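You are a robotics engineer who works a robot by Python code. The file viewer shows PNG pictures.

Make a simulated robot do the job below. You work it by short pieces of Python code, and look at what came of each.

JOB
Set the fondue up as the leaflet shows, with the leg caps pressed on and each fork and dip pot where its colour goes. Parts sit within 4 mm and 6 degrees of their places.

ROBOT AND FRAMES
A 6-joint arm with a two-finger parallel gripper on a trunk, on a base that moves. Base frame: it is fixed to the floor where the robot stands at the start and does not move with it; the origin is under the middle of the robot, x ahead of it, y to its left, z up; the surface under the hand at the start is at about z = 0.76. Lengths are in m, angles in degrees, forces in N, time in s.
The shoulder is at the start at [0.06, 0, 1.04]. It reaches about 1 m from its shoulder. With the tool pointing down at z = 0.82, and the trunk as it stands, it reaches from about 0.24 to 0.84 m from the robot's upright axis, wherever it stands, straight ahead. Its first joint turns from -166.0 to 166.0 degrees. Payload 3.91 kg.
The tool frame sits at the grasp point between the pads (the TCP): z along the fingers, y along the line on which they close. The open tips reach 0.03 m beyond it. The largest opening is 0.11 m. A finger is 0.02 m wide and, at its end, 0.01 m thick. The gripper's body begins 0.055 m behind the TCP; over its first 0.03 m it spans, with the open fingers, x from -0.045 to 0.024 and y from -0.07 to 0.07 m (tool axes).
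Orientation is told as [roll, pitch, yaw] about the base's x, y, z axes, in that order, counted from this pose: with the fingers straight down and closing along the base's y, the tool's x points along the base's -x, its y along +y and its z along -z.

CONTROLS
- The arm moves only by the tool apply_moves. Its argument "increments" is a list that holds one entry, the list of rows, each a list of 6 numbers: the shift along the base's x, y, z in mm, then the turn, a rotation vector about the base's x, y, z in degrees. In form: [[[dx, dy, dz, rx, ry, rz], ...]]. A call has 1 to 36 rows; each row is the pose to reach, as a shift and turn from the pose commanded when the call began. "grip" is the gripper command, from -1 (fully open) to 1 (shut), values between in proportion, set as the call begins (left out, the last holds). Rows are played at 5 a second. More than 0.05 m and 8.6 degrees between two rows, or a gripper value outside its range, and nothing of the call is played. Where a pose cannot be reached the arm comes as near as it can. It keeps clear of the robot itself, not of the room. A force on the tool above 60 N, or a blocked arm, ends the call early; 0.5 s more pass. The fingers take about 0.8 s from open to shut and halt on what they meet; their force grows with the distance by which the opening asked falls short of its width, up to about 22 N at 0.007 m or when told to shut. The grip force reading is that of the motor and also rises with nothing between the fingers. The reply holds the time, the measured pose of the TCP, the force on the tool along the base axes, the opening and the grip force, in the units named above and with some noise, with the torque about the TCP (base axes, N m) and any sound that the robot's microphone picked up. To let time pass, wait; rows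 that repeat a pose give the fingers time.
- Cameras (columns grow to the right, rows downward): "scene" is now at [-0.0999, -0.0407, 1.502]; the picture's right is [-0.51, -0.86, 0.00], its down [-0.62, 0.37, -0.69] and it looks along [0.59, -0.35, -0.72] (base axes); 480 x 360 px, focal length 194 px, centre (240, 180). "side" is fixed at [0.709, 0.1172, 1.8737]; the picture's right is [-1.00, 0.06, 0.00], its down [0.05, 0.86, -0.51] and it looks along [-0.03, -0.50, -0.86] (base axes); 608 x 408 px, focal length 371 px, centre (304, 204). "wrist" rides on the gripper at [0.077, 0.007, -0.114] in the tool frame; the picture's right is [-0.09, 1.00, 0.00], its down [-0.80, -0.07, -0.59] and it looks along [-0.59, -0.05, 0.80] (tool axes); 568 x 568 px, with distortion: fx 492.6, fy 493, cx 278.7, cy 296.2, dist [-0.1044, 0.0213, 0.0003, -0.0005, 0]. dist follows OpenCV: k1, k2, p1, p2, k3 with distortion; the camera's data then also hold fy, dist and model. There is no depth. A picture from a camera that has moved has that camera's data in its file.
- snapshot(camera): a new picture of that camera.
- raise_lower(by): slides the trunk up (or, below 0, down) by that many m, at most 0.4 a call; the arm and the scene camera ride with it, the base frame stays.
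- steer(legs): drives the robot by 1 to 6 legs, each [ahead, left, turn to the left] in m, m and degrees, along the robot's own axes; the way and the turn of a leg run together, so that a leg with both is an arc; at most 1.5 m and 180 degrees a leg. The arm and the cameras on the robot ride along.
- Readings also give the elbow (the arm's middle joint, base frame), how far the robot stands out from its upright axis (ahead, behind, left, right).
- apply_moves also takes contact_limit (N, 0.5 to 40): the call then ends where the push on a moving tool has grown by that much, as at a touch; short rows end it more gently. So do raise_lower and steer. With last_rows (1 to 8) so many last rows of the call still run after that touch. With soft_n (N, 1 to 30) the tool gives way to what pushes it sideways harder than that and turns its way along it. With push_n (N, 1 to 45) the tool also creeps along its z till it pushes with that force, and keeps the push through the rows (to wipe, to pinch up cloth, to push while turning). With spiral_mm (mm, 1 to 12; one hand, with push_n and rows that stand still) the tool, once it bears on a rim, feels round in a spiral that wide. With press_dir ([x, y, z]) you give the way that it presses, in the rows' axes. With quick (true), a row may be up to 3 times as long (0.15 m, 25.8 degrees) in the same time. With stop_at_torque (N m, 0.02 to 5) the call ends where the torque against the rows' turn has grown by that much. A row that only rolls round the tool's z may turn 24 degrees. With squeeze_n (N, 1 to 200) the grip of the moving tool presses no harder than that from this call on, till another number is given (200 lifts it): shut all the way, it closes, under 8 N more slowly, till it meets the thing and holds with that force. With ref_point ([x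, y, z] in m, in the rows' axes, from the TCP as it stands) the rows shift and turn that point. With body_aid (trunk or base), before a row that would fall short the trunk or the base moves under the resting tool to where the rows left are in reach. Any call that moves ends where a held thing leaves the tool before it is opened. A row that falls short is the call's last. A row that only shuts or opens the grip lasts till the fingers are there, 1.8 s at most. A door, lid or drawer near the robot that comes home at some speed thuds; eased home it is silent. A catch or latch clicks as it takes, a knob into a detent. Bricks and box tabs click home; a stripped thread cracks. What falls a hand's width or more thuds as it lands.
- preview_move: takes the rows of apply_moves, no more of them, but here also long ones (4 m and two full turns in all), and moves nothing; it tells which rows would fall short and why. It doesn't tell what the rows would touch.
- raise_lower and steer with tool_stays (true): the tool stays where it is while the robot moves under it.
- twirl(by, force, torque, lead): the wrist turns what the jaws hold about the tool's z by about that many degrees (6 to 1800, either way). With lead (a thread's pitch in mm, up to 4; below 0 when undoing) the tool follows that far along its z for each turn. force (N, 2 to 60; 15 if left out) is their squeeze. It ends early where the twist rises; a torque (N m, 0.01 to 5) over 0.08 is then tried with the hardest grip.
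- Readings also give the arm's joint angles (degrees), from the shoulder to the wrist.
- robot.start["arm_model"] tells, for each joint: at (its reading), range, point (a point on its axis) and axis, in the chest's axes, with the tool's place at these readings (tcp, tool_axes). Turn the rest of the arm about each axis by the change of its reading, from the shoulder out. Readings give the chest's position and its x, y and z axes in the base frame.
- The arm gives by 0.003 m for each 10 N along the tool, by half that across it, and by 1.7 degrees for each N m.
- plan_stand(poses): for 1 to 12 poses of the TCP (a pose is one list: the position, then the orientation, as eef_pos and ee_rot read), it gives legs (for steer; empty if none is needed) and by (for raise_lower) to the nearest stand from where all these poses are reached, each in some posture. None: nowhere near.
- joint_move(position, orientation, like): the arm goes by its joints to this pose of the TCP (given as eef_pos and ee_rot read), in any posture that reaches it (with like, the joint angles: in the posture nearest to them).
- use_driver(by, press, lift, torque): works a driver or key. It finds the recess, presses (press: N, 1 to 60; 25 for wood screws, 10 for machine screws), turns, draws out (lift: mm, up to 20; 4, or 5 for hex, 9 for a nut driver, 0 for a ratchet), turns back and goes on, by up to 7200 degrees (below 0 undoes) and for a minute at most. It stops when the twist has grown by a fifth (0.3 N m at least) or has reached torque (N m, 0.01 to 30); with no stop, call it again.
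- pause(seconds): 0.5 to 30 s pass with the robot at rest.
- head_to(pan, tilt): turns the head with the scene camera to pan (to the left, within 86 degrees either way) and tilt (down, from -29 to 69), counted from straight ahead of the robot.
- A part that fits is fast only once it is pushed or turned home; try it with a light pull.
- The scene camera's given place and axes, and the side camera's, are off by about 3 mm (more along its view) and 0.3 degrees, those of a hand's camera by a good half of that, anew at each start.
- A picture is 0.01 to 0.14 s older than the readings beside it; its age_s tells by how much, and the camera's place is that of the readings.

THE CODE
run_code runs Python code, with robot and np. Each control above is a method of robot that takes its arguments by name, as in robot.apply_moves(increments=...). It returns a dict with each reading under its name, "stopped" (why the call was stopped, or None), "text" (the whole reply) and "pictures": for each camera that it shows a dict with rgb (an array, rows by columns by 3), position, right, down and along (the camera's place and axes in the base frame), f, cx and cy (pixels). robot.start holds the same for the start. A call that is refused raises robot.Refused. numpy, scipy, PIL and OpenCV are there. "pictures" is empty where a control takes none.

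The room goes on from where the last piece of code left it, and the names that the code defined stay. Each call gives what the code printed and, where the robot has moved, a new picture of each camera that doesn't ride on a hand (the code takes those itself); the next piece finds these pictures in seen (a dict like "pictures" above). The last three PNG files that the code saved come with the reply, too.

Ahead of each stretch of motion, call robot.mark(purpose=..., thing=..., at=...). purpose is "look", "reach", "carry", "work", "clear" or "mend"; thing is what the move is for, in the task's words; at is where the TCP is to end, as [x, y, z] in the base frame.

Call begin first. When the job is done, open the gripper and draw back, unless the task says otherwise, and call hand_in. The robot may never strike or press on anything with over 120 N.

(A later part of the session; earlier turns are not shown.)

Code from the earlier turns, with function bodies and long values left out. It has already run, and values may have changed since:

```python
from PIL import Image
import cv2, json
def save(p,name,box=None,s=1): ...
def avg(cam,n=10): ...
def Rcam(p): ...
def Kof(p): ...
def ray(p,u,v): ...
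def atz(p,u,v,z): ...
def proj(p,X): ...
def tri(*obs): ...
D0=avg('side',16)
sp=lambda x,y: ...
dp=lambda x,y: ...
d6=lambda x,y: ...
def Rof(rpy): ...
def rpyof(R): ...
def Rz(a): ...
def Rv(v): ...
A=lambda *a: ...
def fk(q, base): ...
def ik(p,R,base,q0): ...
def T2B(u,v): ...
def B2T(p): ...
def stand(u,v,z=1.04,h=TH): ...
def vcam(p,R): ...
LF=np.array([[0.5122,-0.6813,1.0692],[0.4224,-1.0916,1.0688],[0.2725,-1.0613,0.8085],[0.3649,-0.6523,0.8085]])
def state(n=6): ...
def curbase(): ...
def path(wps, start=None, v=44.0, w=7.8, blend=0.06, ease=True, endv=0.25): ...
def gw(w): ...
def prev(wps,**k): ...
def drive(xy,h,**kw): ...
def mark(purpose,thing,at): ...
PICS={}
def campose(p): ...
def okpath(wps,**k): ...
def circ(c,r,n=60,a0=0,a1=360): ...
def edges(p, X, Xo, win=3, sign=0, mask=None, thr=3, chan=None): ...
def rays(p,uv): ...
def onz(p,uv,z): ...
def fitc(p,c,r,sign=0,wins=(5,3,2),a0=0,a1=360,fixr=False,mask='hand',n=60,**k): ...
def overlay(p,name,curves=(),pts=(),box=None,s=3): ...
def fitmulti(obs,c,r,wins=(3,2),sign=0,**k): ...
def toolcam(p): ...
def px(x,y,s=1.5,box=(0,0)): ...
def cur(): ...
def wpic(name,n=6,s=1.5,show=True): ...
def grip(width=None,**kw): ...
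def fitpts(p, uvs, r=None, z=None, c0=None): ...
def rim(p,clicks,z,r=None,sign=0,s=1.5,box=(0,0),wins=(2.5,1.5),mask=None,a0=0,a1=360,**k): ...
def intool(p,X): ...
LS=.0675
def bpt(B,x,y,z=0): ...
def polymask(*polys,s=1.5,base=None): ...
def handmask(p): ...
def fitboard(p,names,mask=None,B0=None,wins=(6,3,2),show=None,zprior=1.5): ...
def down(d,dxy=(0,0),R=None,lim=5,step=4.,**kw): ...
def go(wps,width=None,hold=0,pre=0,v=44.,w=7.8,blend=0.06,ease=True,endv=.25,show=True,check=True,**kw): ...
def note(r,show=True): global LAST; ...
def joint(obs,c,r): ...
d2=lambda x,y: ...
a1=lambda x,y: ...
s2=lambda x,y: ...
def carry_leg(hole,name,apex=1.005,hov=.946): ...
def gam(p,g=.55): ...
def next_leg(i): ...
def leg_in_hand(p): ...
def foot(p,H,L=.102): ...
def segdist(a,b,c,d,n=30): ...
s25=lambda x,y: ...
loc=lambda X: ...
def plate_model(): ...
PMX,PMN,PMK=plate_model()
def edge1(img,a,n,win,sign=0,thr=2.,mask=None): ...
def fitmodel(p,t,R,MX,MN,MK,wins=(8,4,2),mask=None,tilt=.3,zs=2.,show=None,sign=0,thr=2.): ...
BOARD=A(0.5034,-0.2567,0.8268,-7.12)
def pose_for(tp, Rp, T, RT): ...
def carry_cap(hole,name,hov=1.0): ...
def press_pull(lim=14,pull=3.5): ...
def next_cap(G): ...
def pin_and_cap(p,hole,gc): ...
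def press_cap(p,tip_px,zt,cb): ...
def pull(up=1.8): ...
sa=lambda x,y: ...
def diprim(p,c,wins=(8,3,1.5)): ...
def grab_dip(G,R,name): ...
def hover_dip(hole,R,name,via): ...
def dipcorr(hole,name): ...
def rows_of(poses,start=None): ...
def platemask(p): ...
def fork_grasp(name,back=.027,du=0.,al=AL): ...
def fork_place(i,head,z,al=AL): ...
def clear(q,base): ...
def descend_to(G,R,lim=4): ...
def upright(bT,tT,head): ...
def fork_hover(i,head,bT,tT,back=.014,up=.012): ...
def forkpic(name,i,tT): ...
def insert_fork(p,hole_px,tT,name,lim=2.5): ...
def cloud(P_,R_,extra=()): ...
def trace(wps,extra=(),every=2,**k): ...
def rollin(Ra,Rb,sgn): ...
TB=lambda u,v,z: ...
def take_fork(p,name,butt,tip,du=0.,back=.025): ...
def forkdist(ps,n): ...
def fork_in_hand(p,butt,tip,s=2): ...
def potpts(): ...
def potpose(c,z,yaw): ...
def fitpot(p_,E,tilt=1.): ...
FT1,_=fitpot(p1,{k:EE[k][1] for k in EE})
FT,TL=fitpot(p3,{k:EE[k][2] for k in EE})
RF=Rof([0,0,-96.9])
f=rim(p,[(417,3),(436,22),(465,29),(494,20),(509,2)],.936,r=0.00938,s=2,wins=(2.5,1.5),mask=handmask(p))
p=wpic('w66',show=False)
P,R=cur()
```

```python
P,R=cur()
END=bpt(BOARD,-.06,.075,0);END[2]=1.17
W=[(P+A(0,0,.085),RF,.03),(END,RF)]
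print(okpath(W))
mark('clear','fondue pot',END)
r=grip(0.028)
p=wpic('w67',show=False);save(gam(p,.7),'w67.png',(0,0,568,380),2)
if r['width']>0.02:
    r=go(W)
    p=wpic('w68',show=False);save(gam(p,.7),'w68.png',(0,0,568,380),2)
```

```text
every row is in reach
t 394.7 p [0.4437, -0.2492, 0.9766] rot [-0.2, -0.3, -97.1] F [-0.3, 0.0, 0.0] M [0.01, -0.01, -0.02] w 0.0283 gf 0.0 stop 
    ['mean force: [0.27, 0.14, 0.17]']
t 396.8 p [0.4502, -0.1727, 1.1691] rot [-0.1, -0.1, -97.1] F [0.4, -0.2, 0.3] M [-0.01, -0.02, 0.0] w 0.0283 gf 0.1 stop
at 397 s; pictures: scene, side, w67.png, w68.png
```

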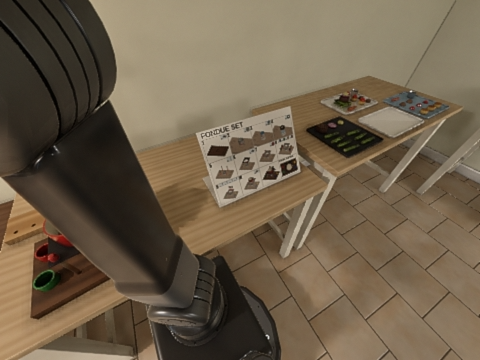

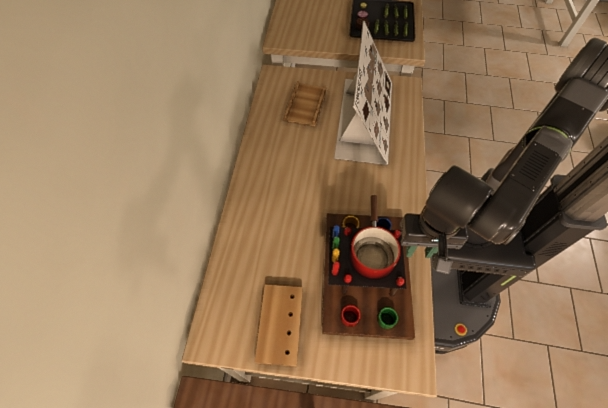

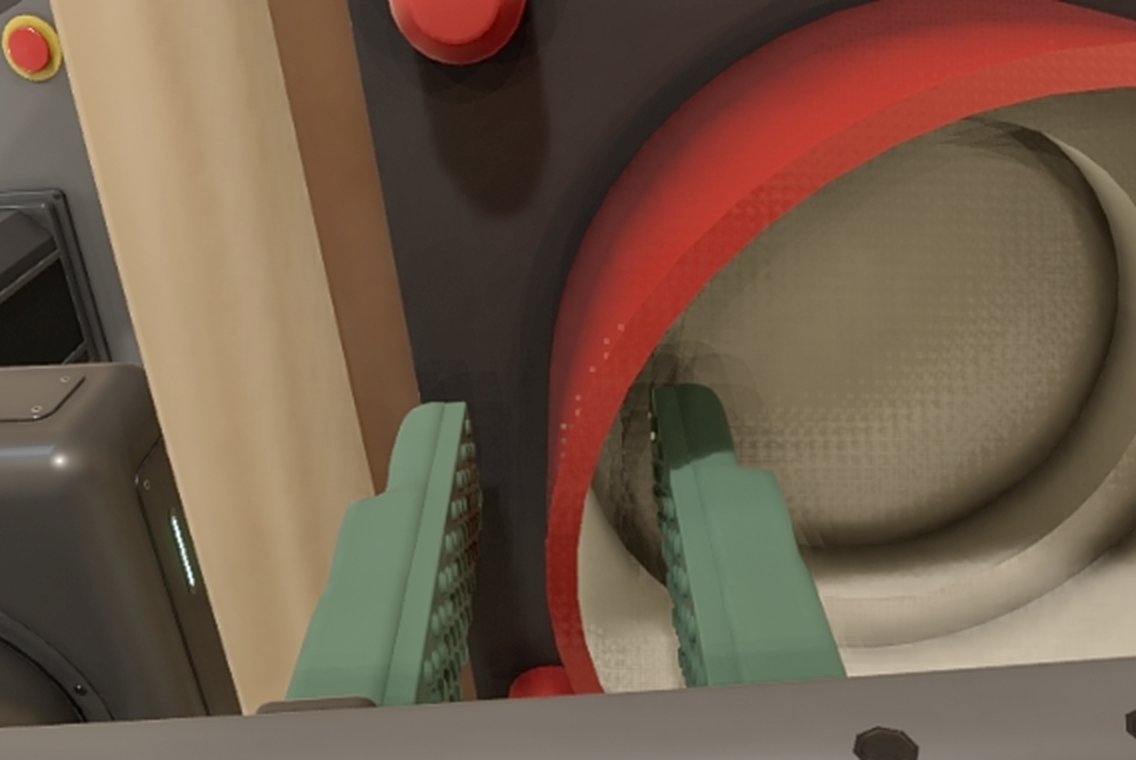

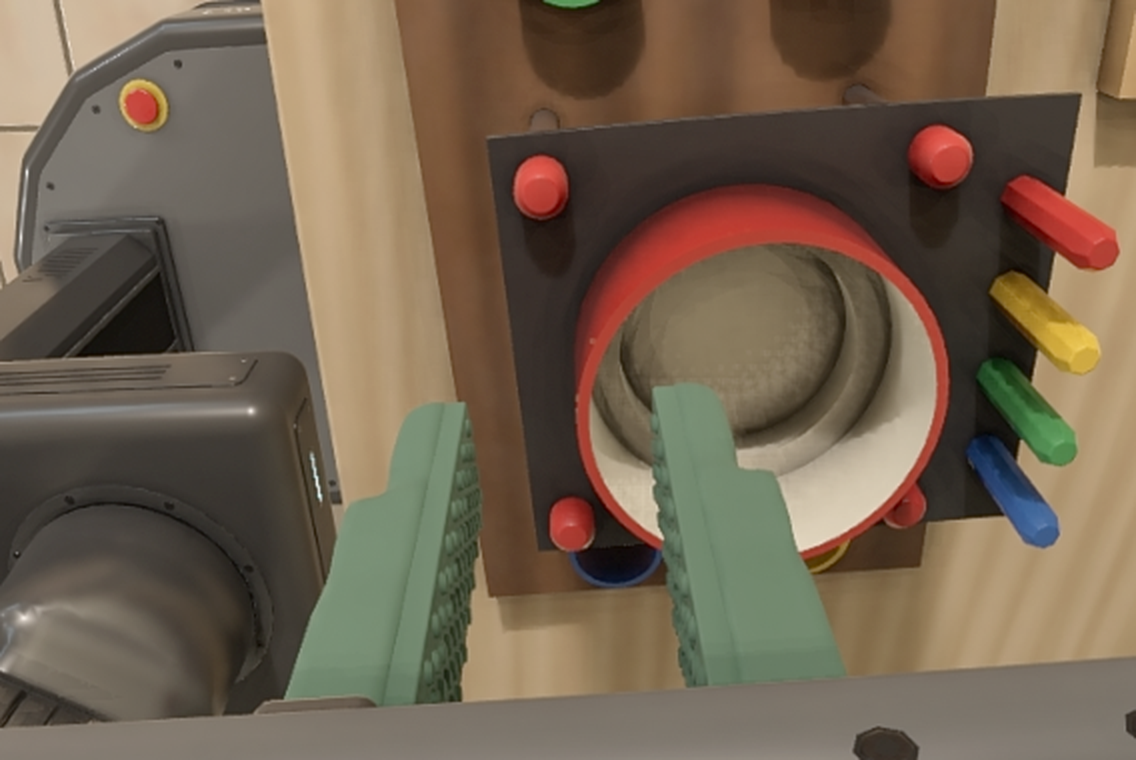

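```python
p=PICS['w68']
pm2=np.zeros((568,568),np.uint8);cv2.circle(pm2,(381,188),103,1,-1)
cv2.fillPoly(pm2,[np.array([(497,85),(568,85),(568,280),(480,280),(480,215)],np.int32)],1)
t,Rp=fitmodel(p,A(.502,-.2581,.9305),Rz(-7.),PMX,PMN,PMK,mask=pm2)
f=rim(p,[(591,410),(640,300),(770,243),(937,380),(880,510)],.987,s=2,mask=handmask(p));print('pot inner rim',f['c'],f['r'],f['sd'],'off (board axes)',(f['c']-t)@Rp)
s=avg('side',8)
im=Image.fromarray(s['rgb']).crop((310,180,430,345)).resize((840,1155),Image.BICUBIC)
im=np.array(im)
for ang,col in ((-97.1,(0,255,255)),(-91.1,(255,255,0)),(-103.1,(255,255,0))):
    X=np.array([A(f['c'][0],f['c'][1],.9805)+d*A(np.cos(np.radians(ang)),np.sin(np.radians(ang)),0) for d in np.linspace(.065,.16,12)])
    for q in (proj(s,X)-A(310,180)+.5)*7-.5: cv2.circle(im,(int(q[0]),int(q[1])),2,col,-1)
for q in (proj(s,circ(f['c'],.059,60))-A(310,180)+.5)*7-.5: cv2.circle(im,(int(q[0]),int(q[1])),2,(0,255,255),-1)
Image.fromarray(im).save('s.png')
d0=D0['rgb'] if isinstance(D0,dict) else D0
Image.fromarray(np.hstack([np.array(d0)[:,150:470],s['rgb'][:,150:470]]).astype(np.uint8)).resize((1600,1020),Image.BICUBIC).save('cmp.png')
print(list(PICS))
```

```text
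fit [ 0.5012 -0.2529  0.9313] [-2.3946 -2.3169 -6.6482] sd px 0.18 {np.str_('S'): (6, -0.6), np.str_('L'): (24, 0.21), np.str_('E'): (46, -0.02)}
pot inner rim [ 0.5015 -0.2572  0.987 ] 0.057748753112558934 0.07703141565416904 off (board axes) [ 0.0031 -0.0066  0.0554]
['w1', 'w2', 'w3', 'w4', 'w0', 'w5', 'w6', 'w7', 'w8', 'w9', 'w10', 'w11', 'w12', 'w13', 'w14', 'w15', 'w16', 'w17', 'w18', 'w19', 'w20', 'w21', 'g', 'w22', 'w23', 'w24', 'w25', 'w26', 'w27', 'w28', 'w29', 'w30', 'w31', 'w32', 'w33', 'w34', 'w35', 'w36', 'w37', 'w38', 'w39', 'w40', 'w41', 'w42', 'd_green', 'd_red', 'd_blue', 'w43', 'd_yellow', 'w44', 'w45', 'w46', 'w47', 'w48', 'w49', 'w50', 'w51', 'w52', 'f_yellow', 'w53', 'w54', 'w55', 'w56', 'w57', 'f_red', 'w58', 'w59', 'w60', 'w61', 'w62', 'w63', 'w64', 'w65', 'w66', 'w67', 'w68']
at 397 s; pictures: s.png, cmp.png
```

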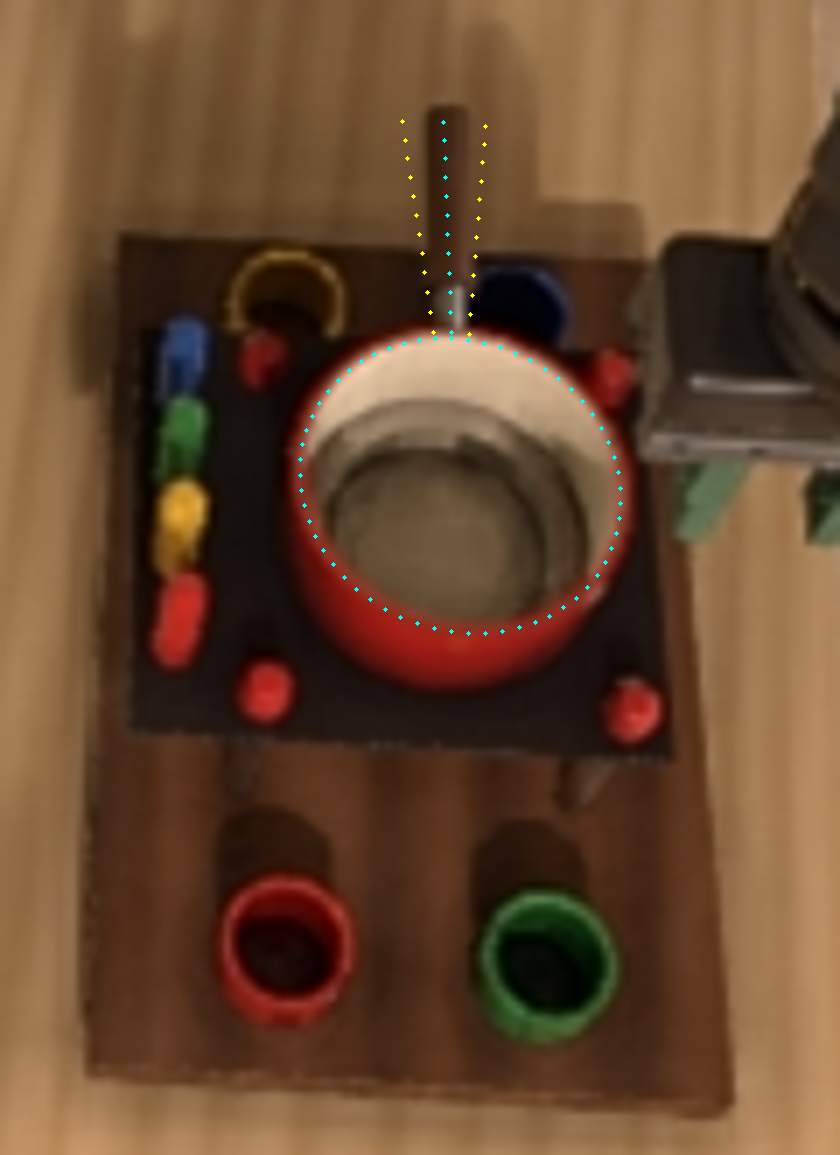

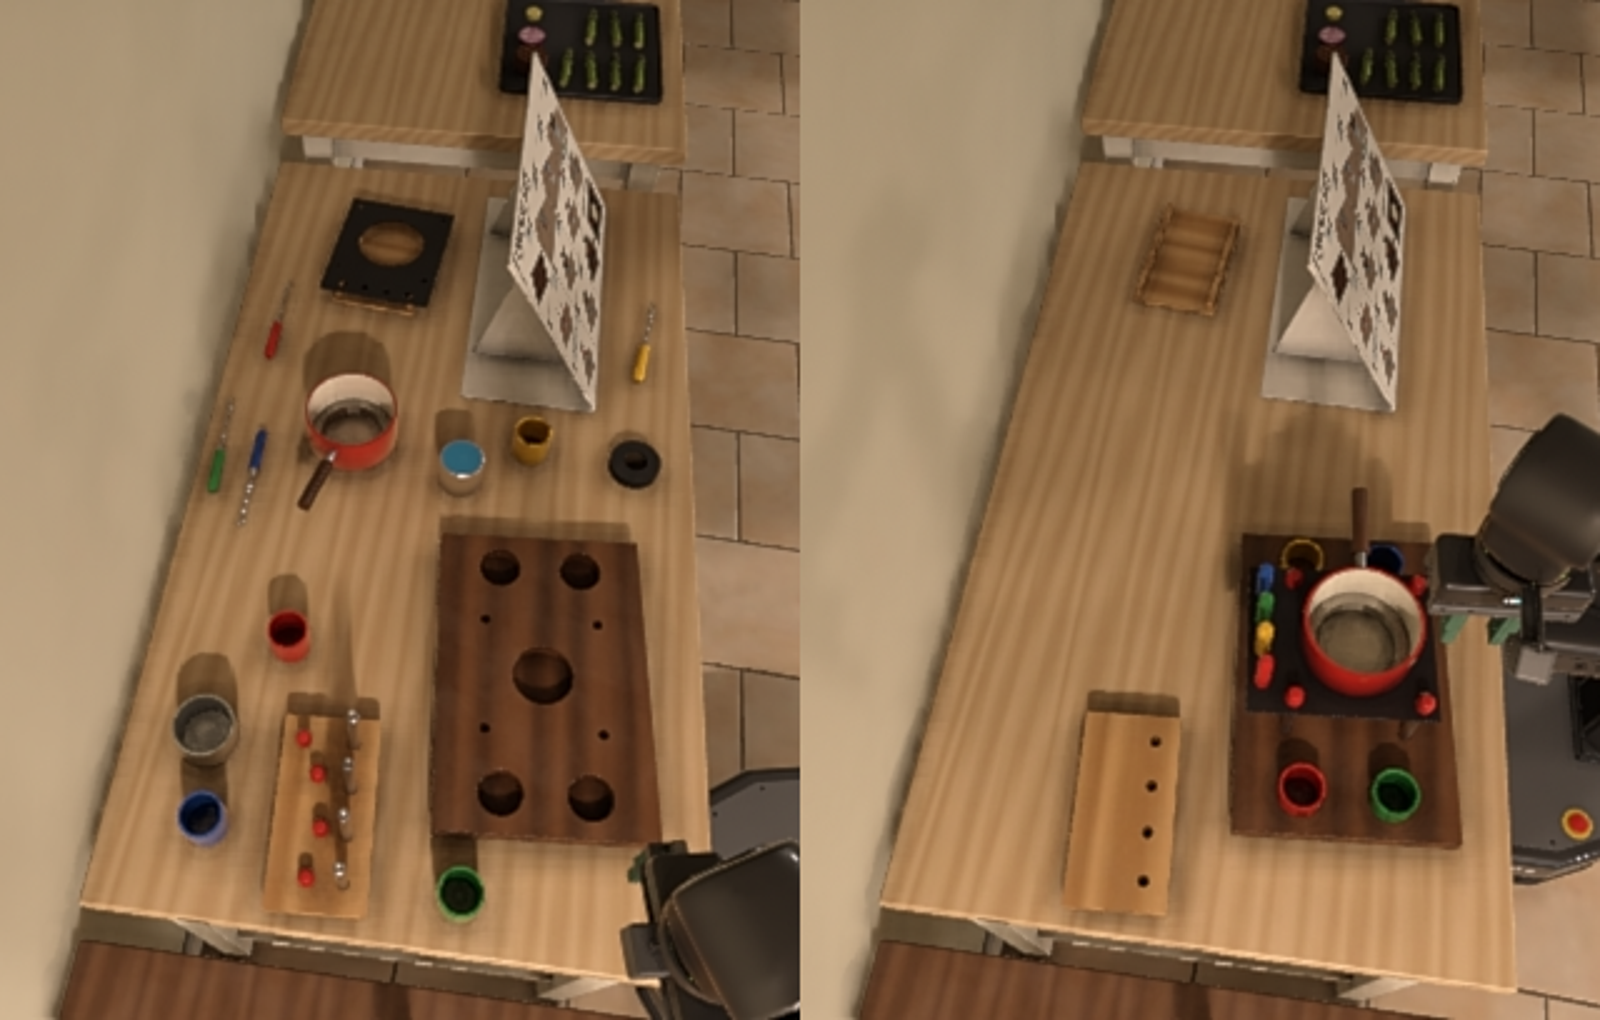

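```python
k=np.isin(PMK,['E'])
t,Rp=fitmodel(p,A(.502,-.2581,.9305),Rz(-7.),PMX[k],PMN[k],PMK[k],mask=pm2,show='o.png',wins=(5,3,2),tilt=1.)
print('pot off (plate axes)',(f['c']-t)@Rp)
# best view of the leaflet among the stored pictures
best=[]
for n,q in PICS.items():
    c=(LF-q['position'])@q['along']
    if (c>.05).all():
        uv=proj(q,LF);ins=((uv[:,0]>-60)&(uv[:,0]<630)&(uv[:,1]>-60)&(uv[:,1]<420)).sum()
        best.append((ins,round(cv2.contourArea(uv.astype(np.float32))),n))
print(sorted(best)[::-1][:8])
import glob,os;print([x for x in sorted(glob.glob('*.png'))])
```

```text
fit [ 0.5001 -0.2645  0.9312] [ 0.0796 -0.2328 -6.9165] sd px 0.08 {np.str_('E'): (45, -0.0)}
pot off (plate axes) [0.0007 0.0075 0.0558]
[(np.int64(4), 150301, 'w2'), (np.int64(1), 1440841392, 'w14'), (np.int64(1), 7965525, 'w13'), (np.int64(1), 145188, 'w3'), (np.int64(1), 99705, 'w43'), (np.int64(1), 37123, 'w50'), (np.int64(1), 36301, 'w46'), (np.int64(1), 35194, 'w55')]
['a.png', 'b.png', 'c.png', 'cmp.png', 'd.png', 'd2.png', 'd_green.png', 'd_red.png', 'f_red.png', 'f_yellow.png', 'mix.png', 'o.png', 'o0.png', 'o1.png', 'o2.png', 's.png', 'w.png', 'w1.png', 'w10.png', 'w11.png', 'w12.png', 'w13.png', 'w15.png', 'w16.png', 'w17.png', 'w18.png', 'w19.png', 'w2.png', 'w20.png', 'w21.png', 'w22.png', 'w23.png', 'w25.png', 'w26.png', 'w27.png', 'w28.png', 'w3.png', 'w31.png', 'w32.png', 'w33.png', 'w34.png', 'w35.png', 'w39.png', 'w4.png', 'w40.png', 'w41.png', 'w42.png', 'w43.png', 'w44.png', 'w45.png', 'w46.png', 'w47.png', 'w48.png', 'w49.png', 'w5.png', 'w50.png', 'w51.png', 'w52.png', 'w53.png', 'w54.png', 'w56.png', 'w57.png', 'w58.png', 'w59.png', 'w6.png', 'w60.png', 'w61.png', 'w62.png', 'w63.png', 'w64.png', 'w66.png', 'w67.png', 'w68.png', 'w7.png', 'w8.png', 'w9.png']
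at 397 s; pictures: o.png
```

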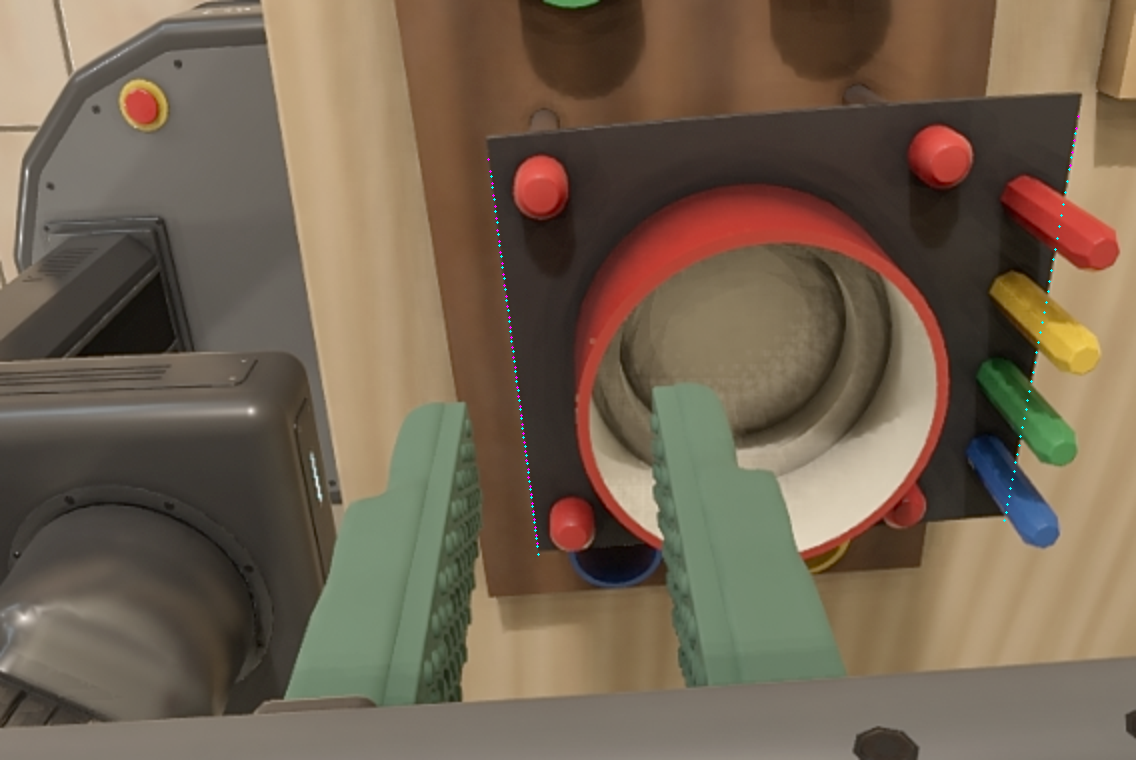

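```python
cor=[atz(p,*px(x,y,2),.9312) for x,y in ((487,139),(1081,93),(1004,516),(538,550))]
print(np.round(cor,4))
cb=(np.array(cor)-f['c'])@Rz(-6.92);print('corners about the pot centre (mm)',(cb[:,:2]*1000).round(1), 'model x -84.2..116.7, y +-84')
q=PICS['w2'];uv=proj(q,LF).astype(np.float32)
H=cv2.getPerspectiveTransform(uv,np.float32([[20,20],[1480,20],[1480,1060],[20,1060]]))
Image.fromarray(cv2.warpPerspective(q['rgb'],H,(1500,1080),flags=cv2.INTER_CUBIC)).save('lf.png')
```

```text
[[ 0.4278 -0.1639  0.9312]
 [ 0.627  -0.1875  0.9312]
 [ 0.6065 -0.355   0.9312]
 [ 0.4074 -0.3305  0.9312]]
corners about the pot centre (mm) [[-84.4  83.7]
 [116.2  84.4]
 [116.  -84.5]
 [-84.6 -84.1]] model x -84.2..116.7, y +-84
at 397 s; pictures: lf.png
```

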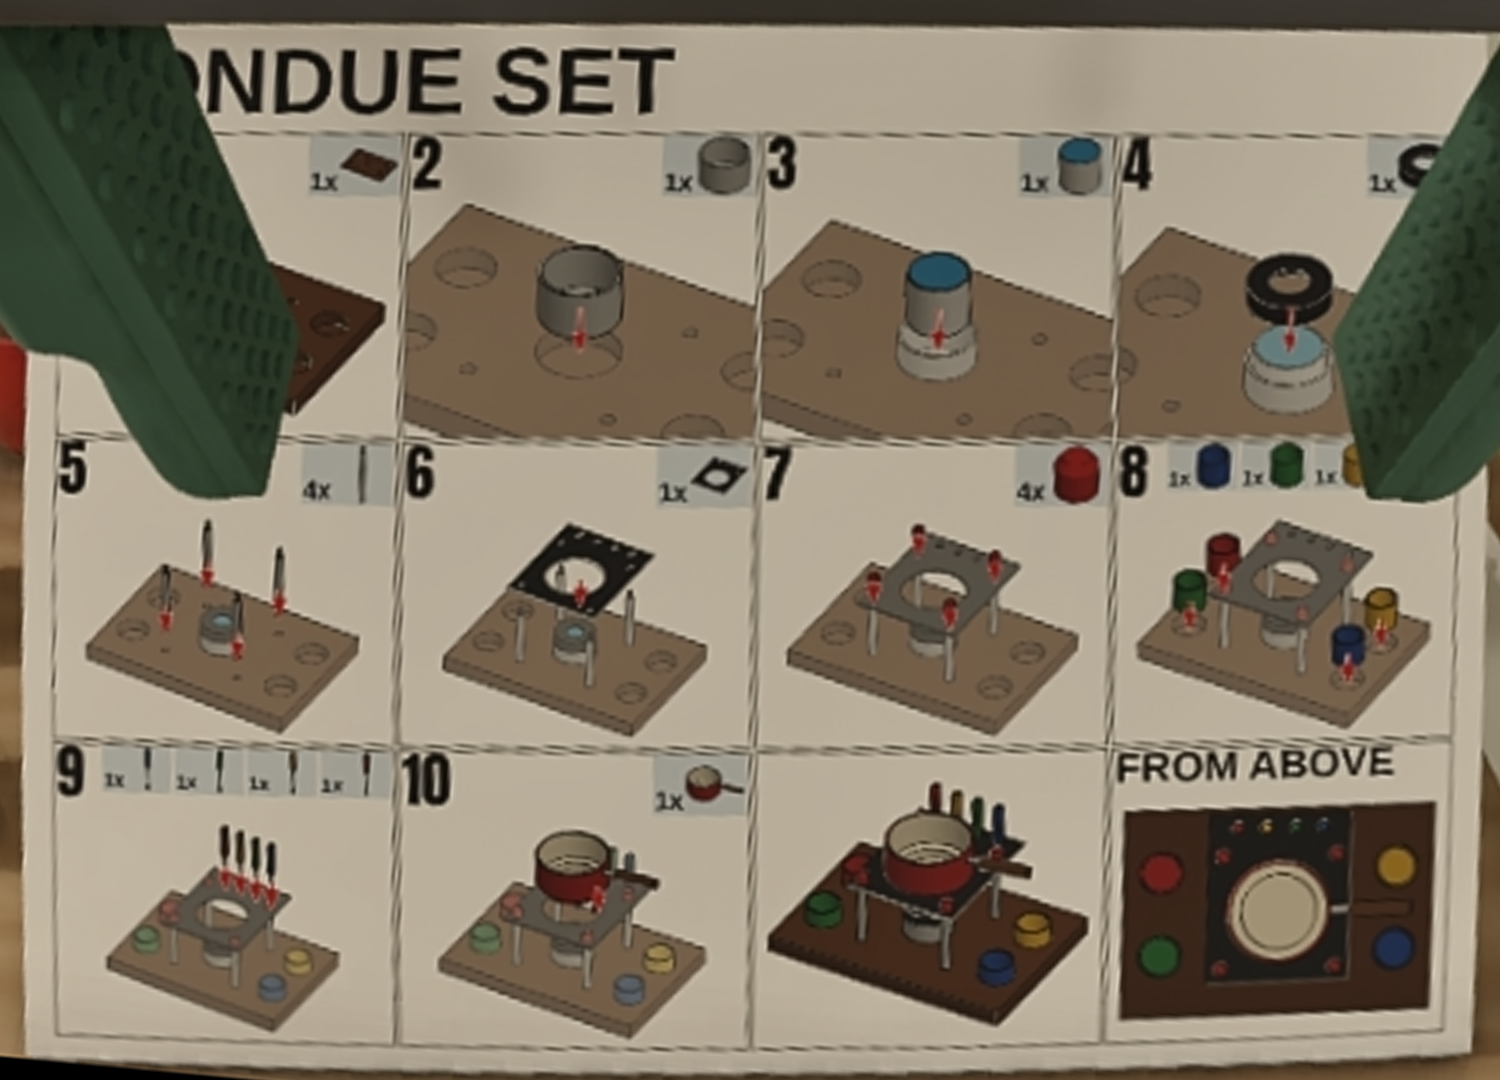

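Request:
hand_in()

```text
Handed in.
```

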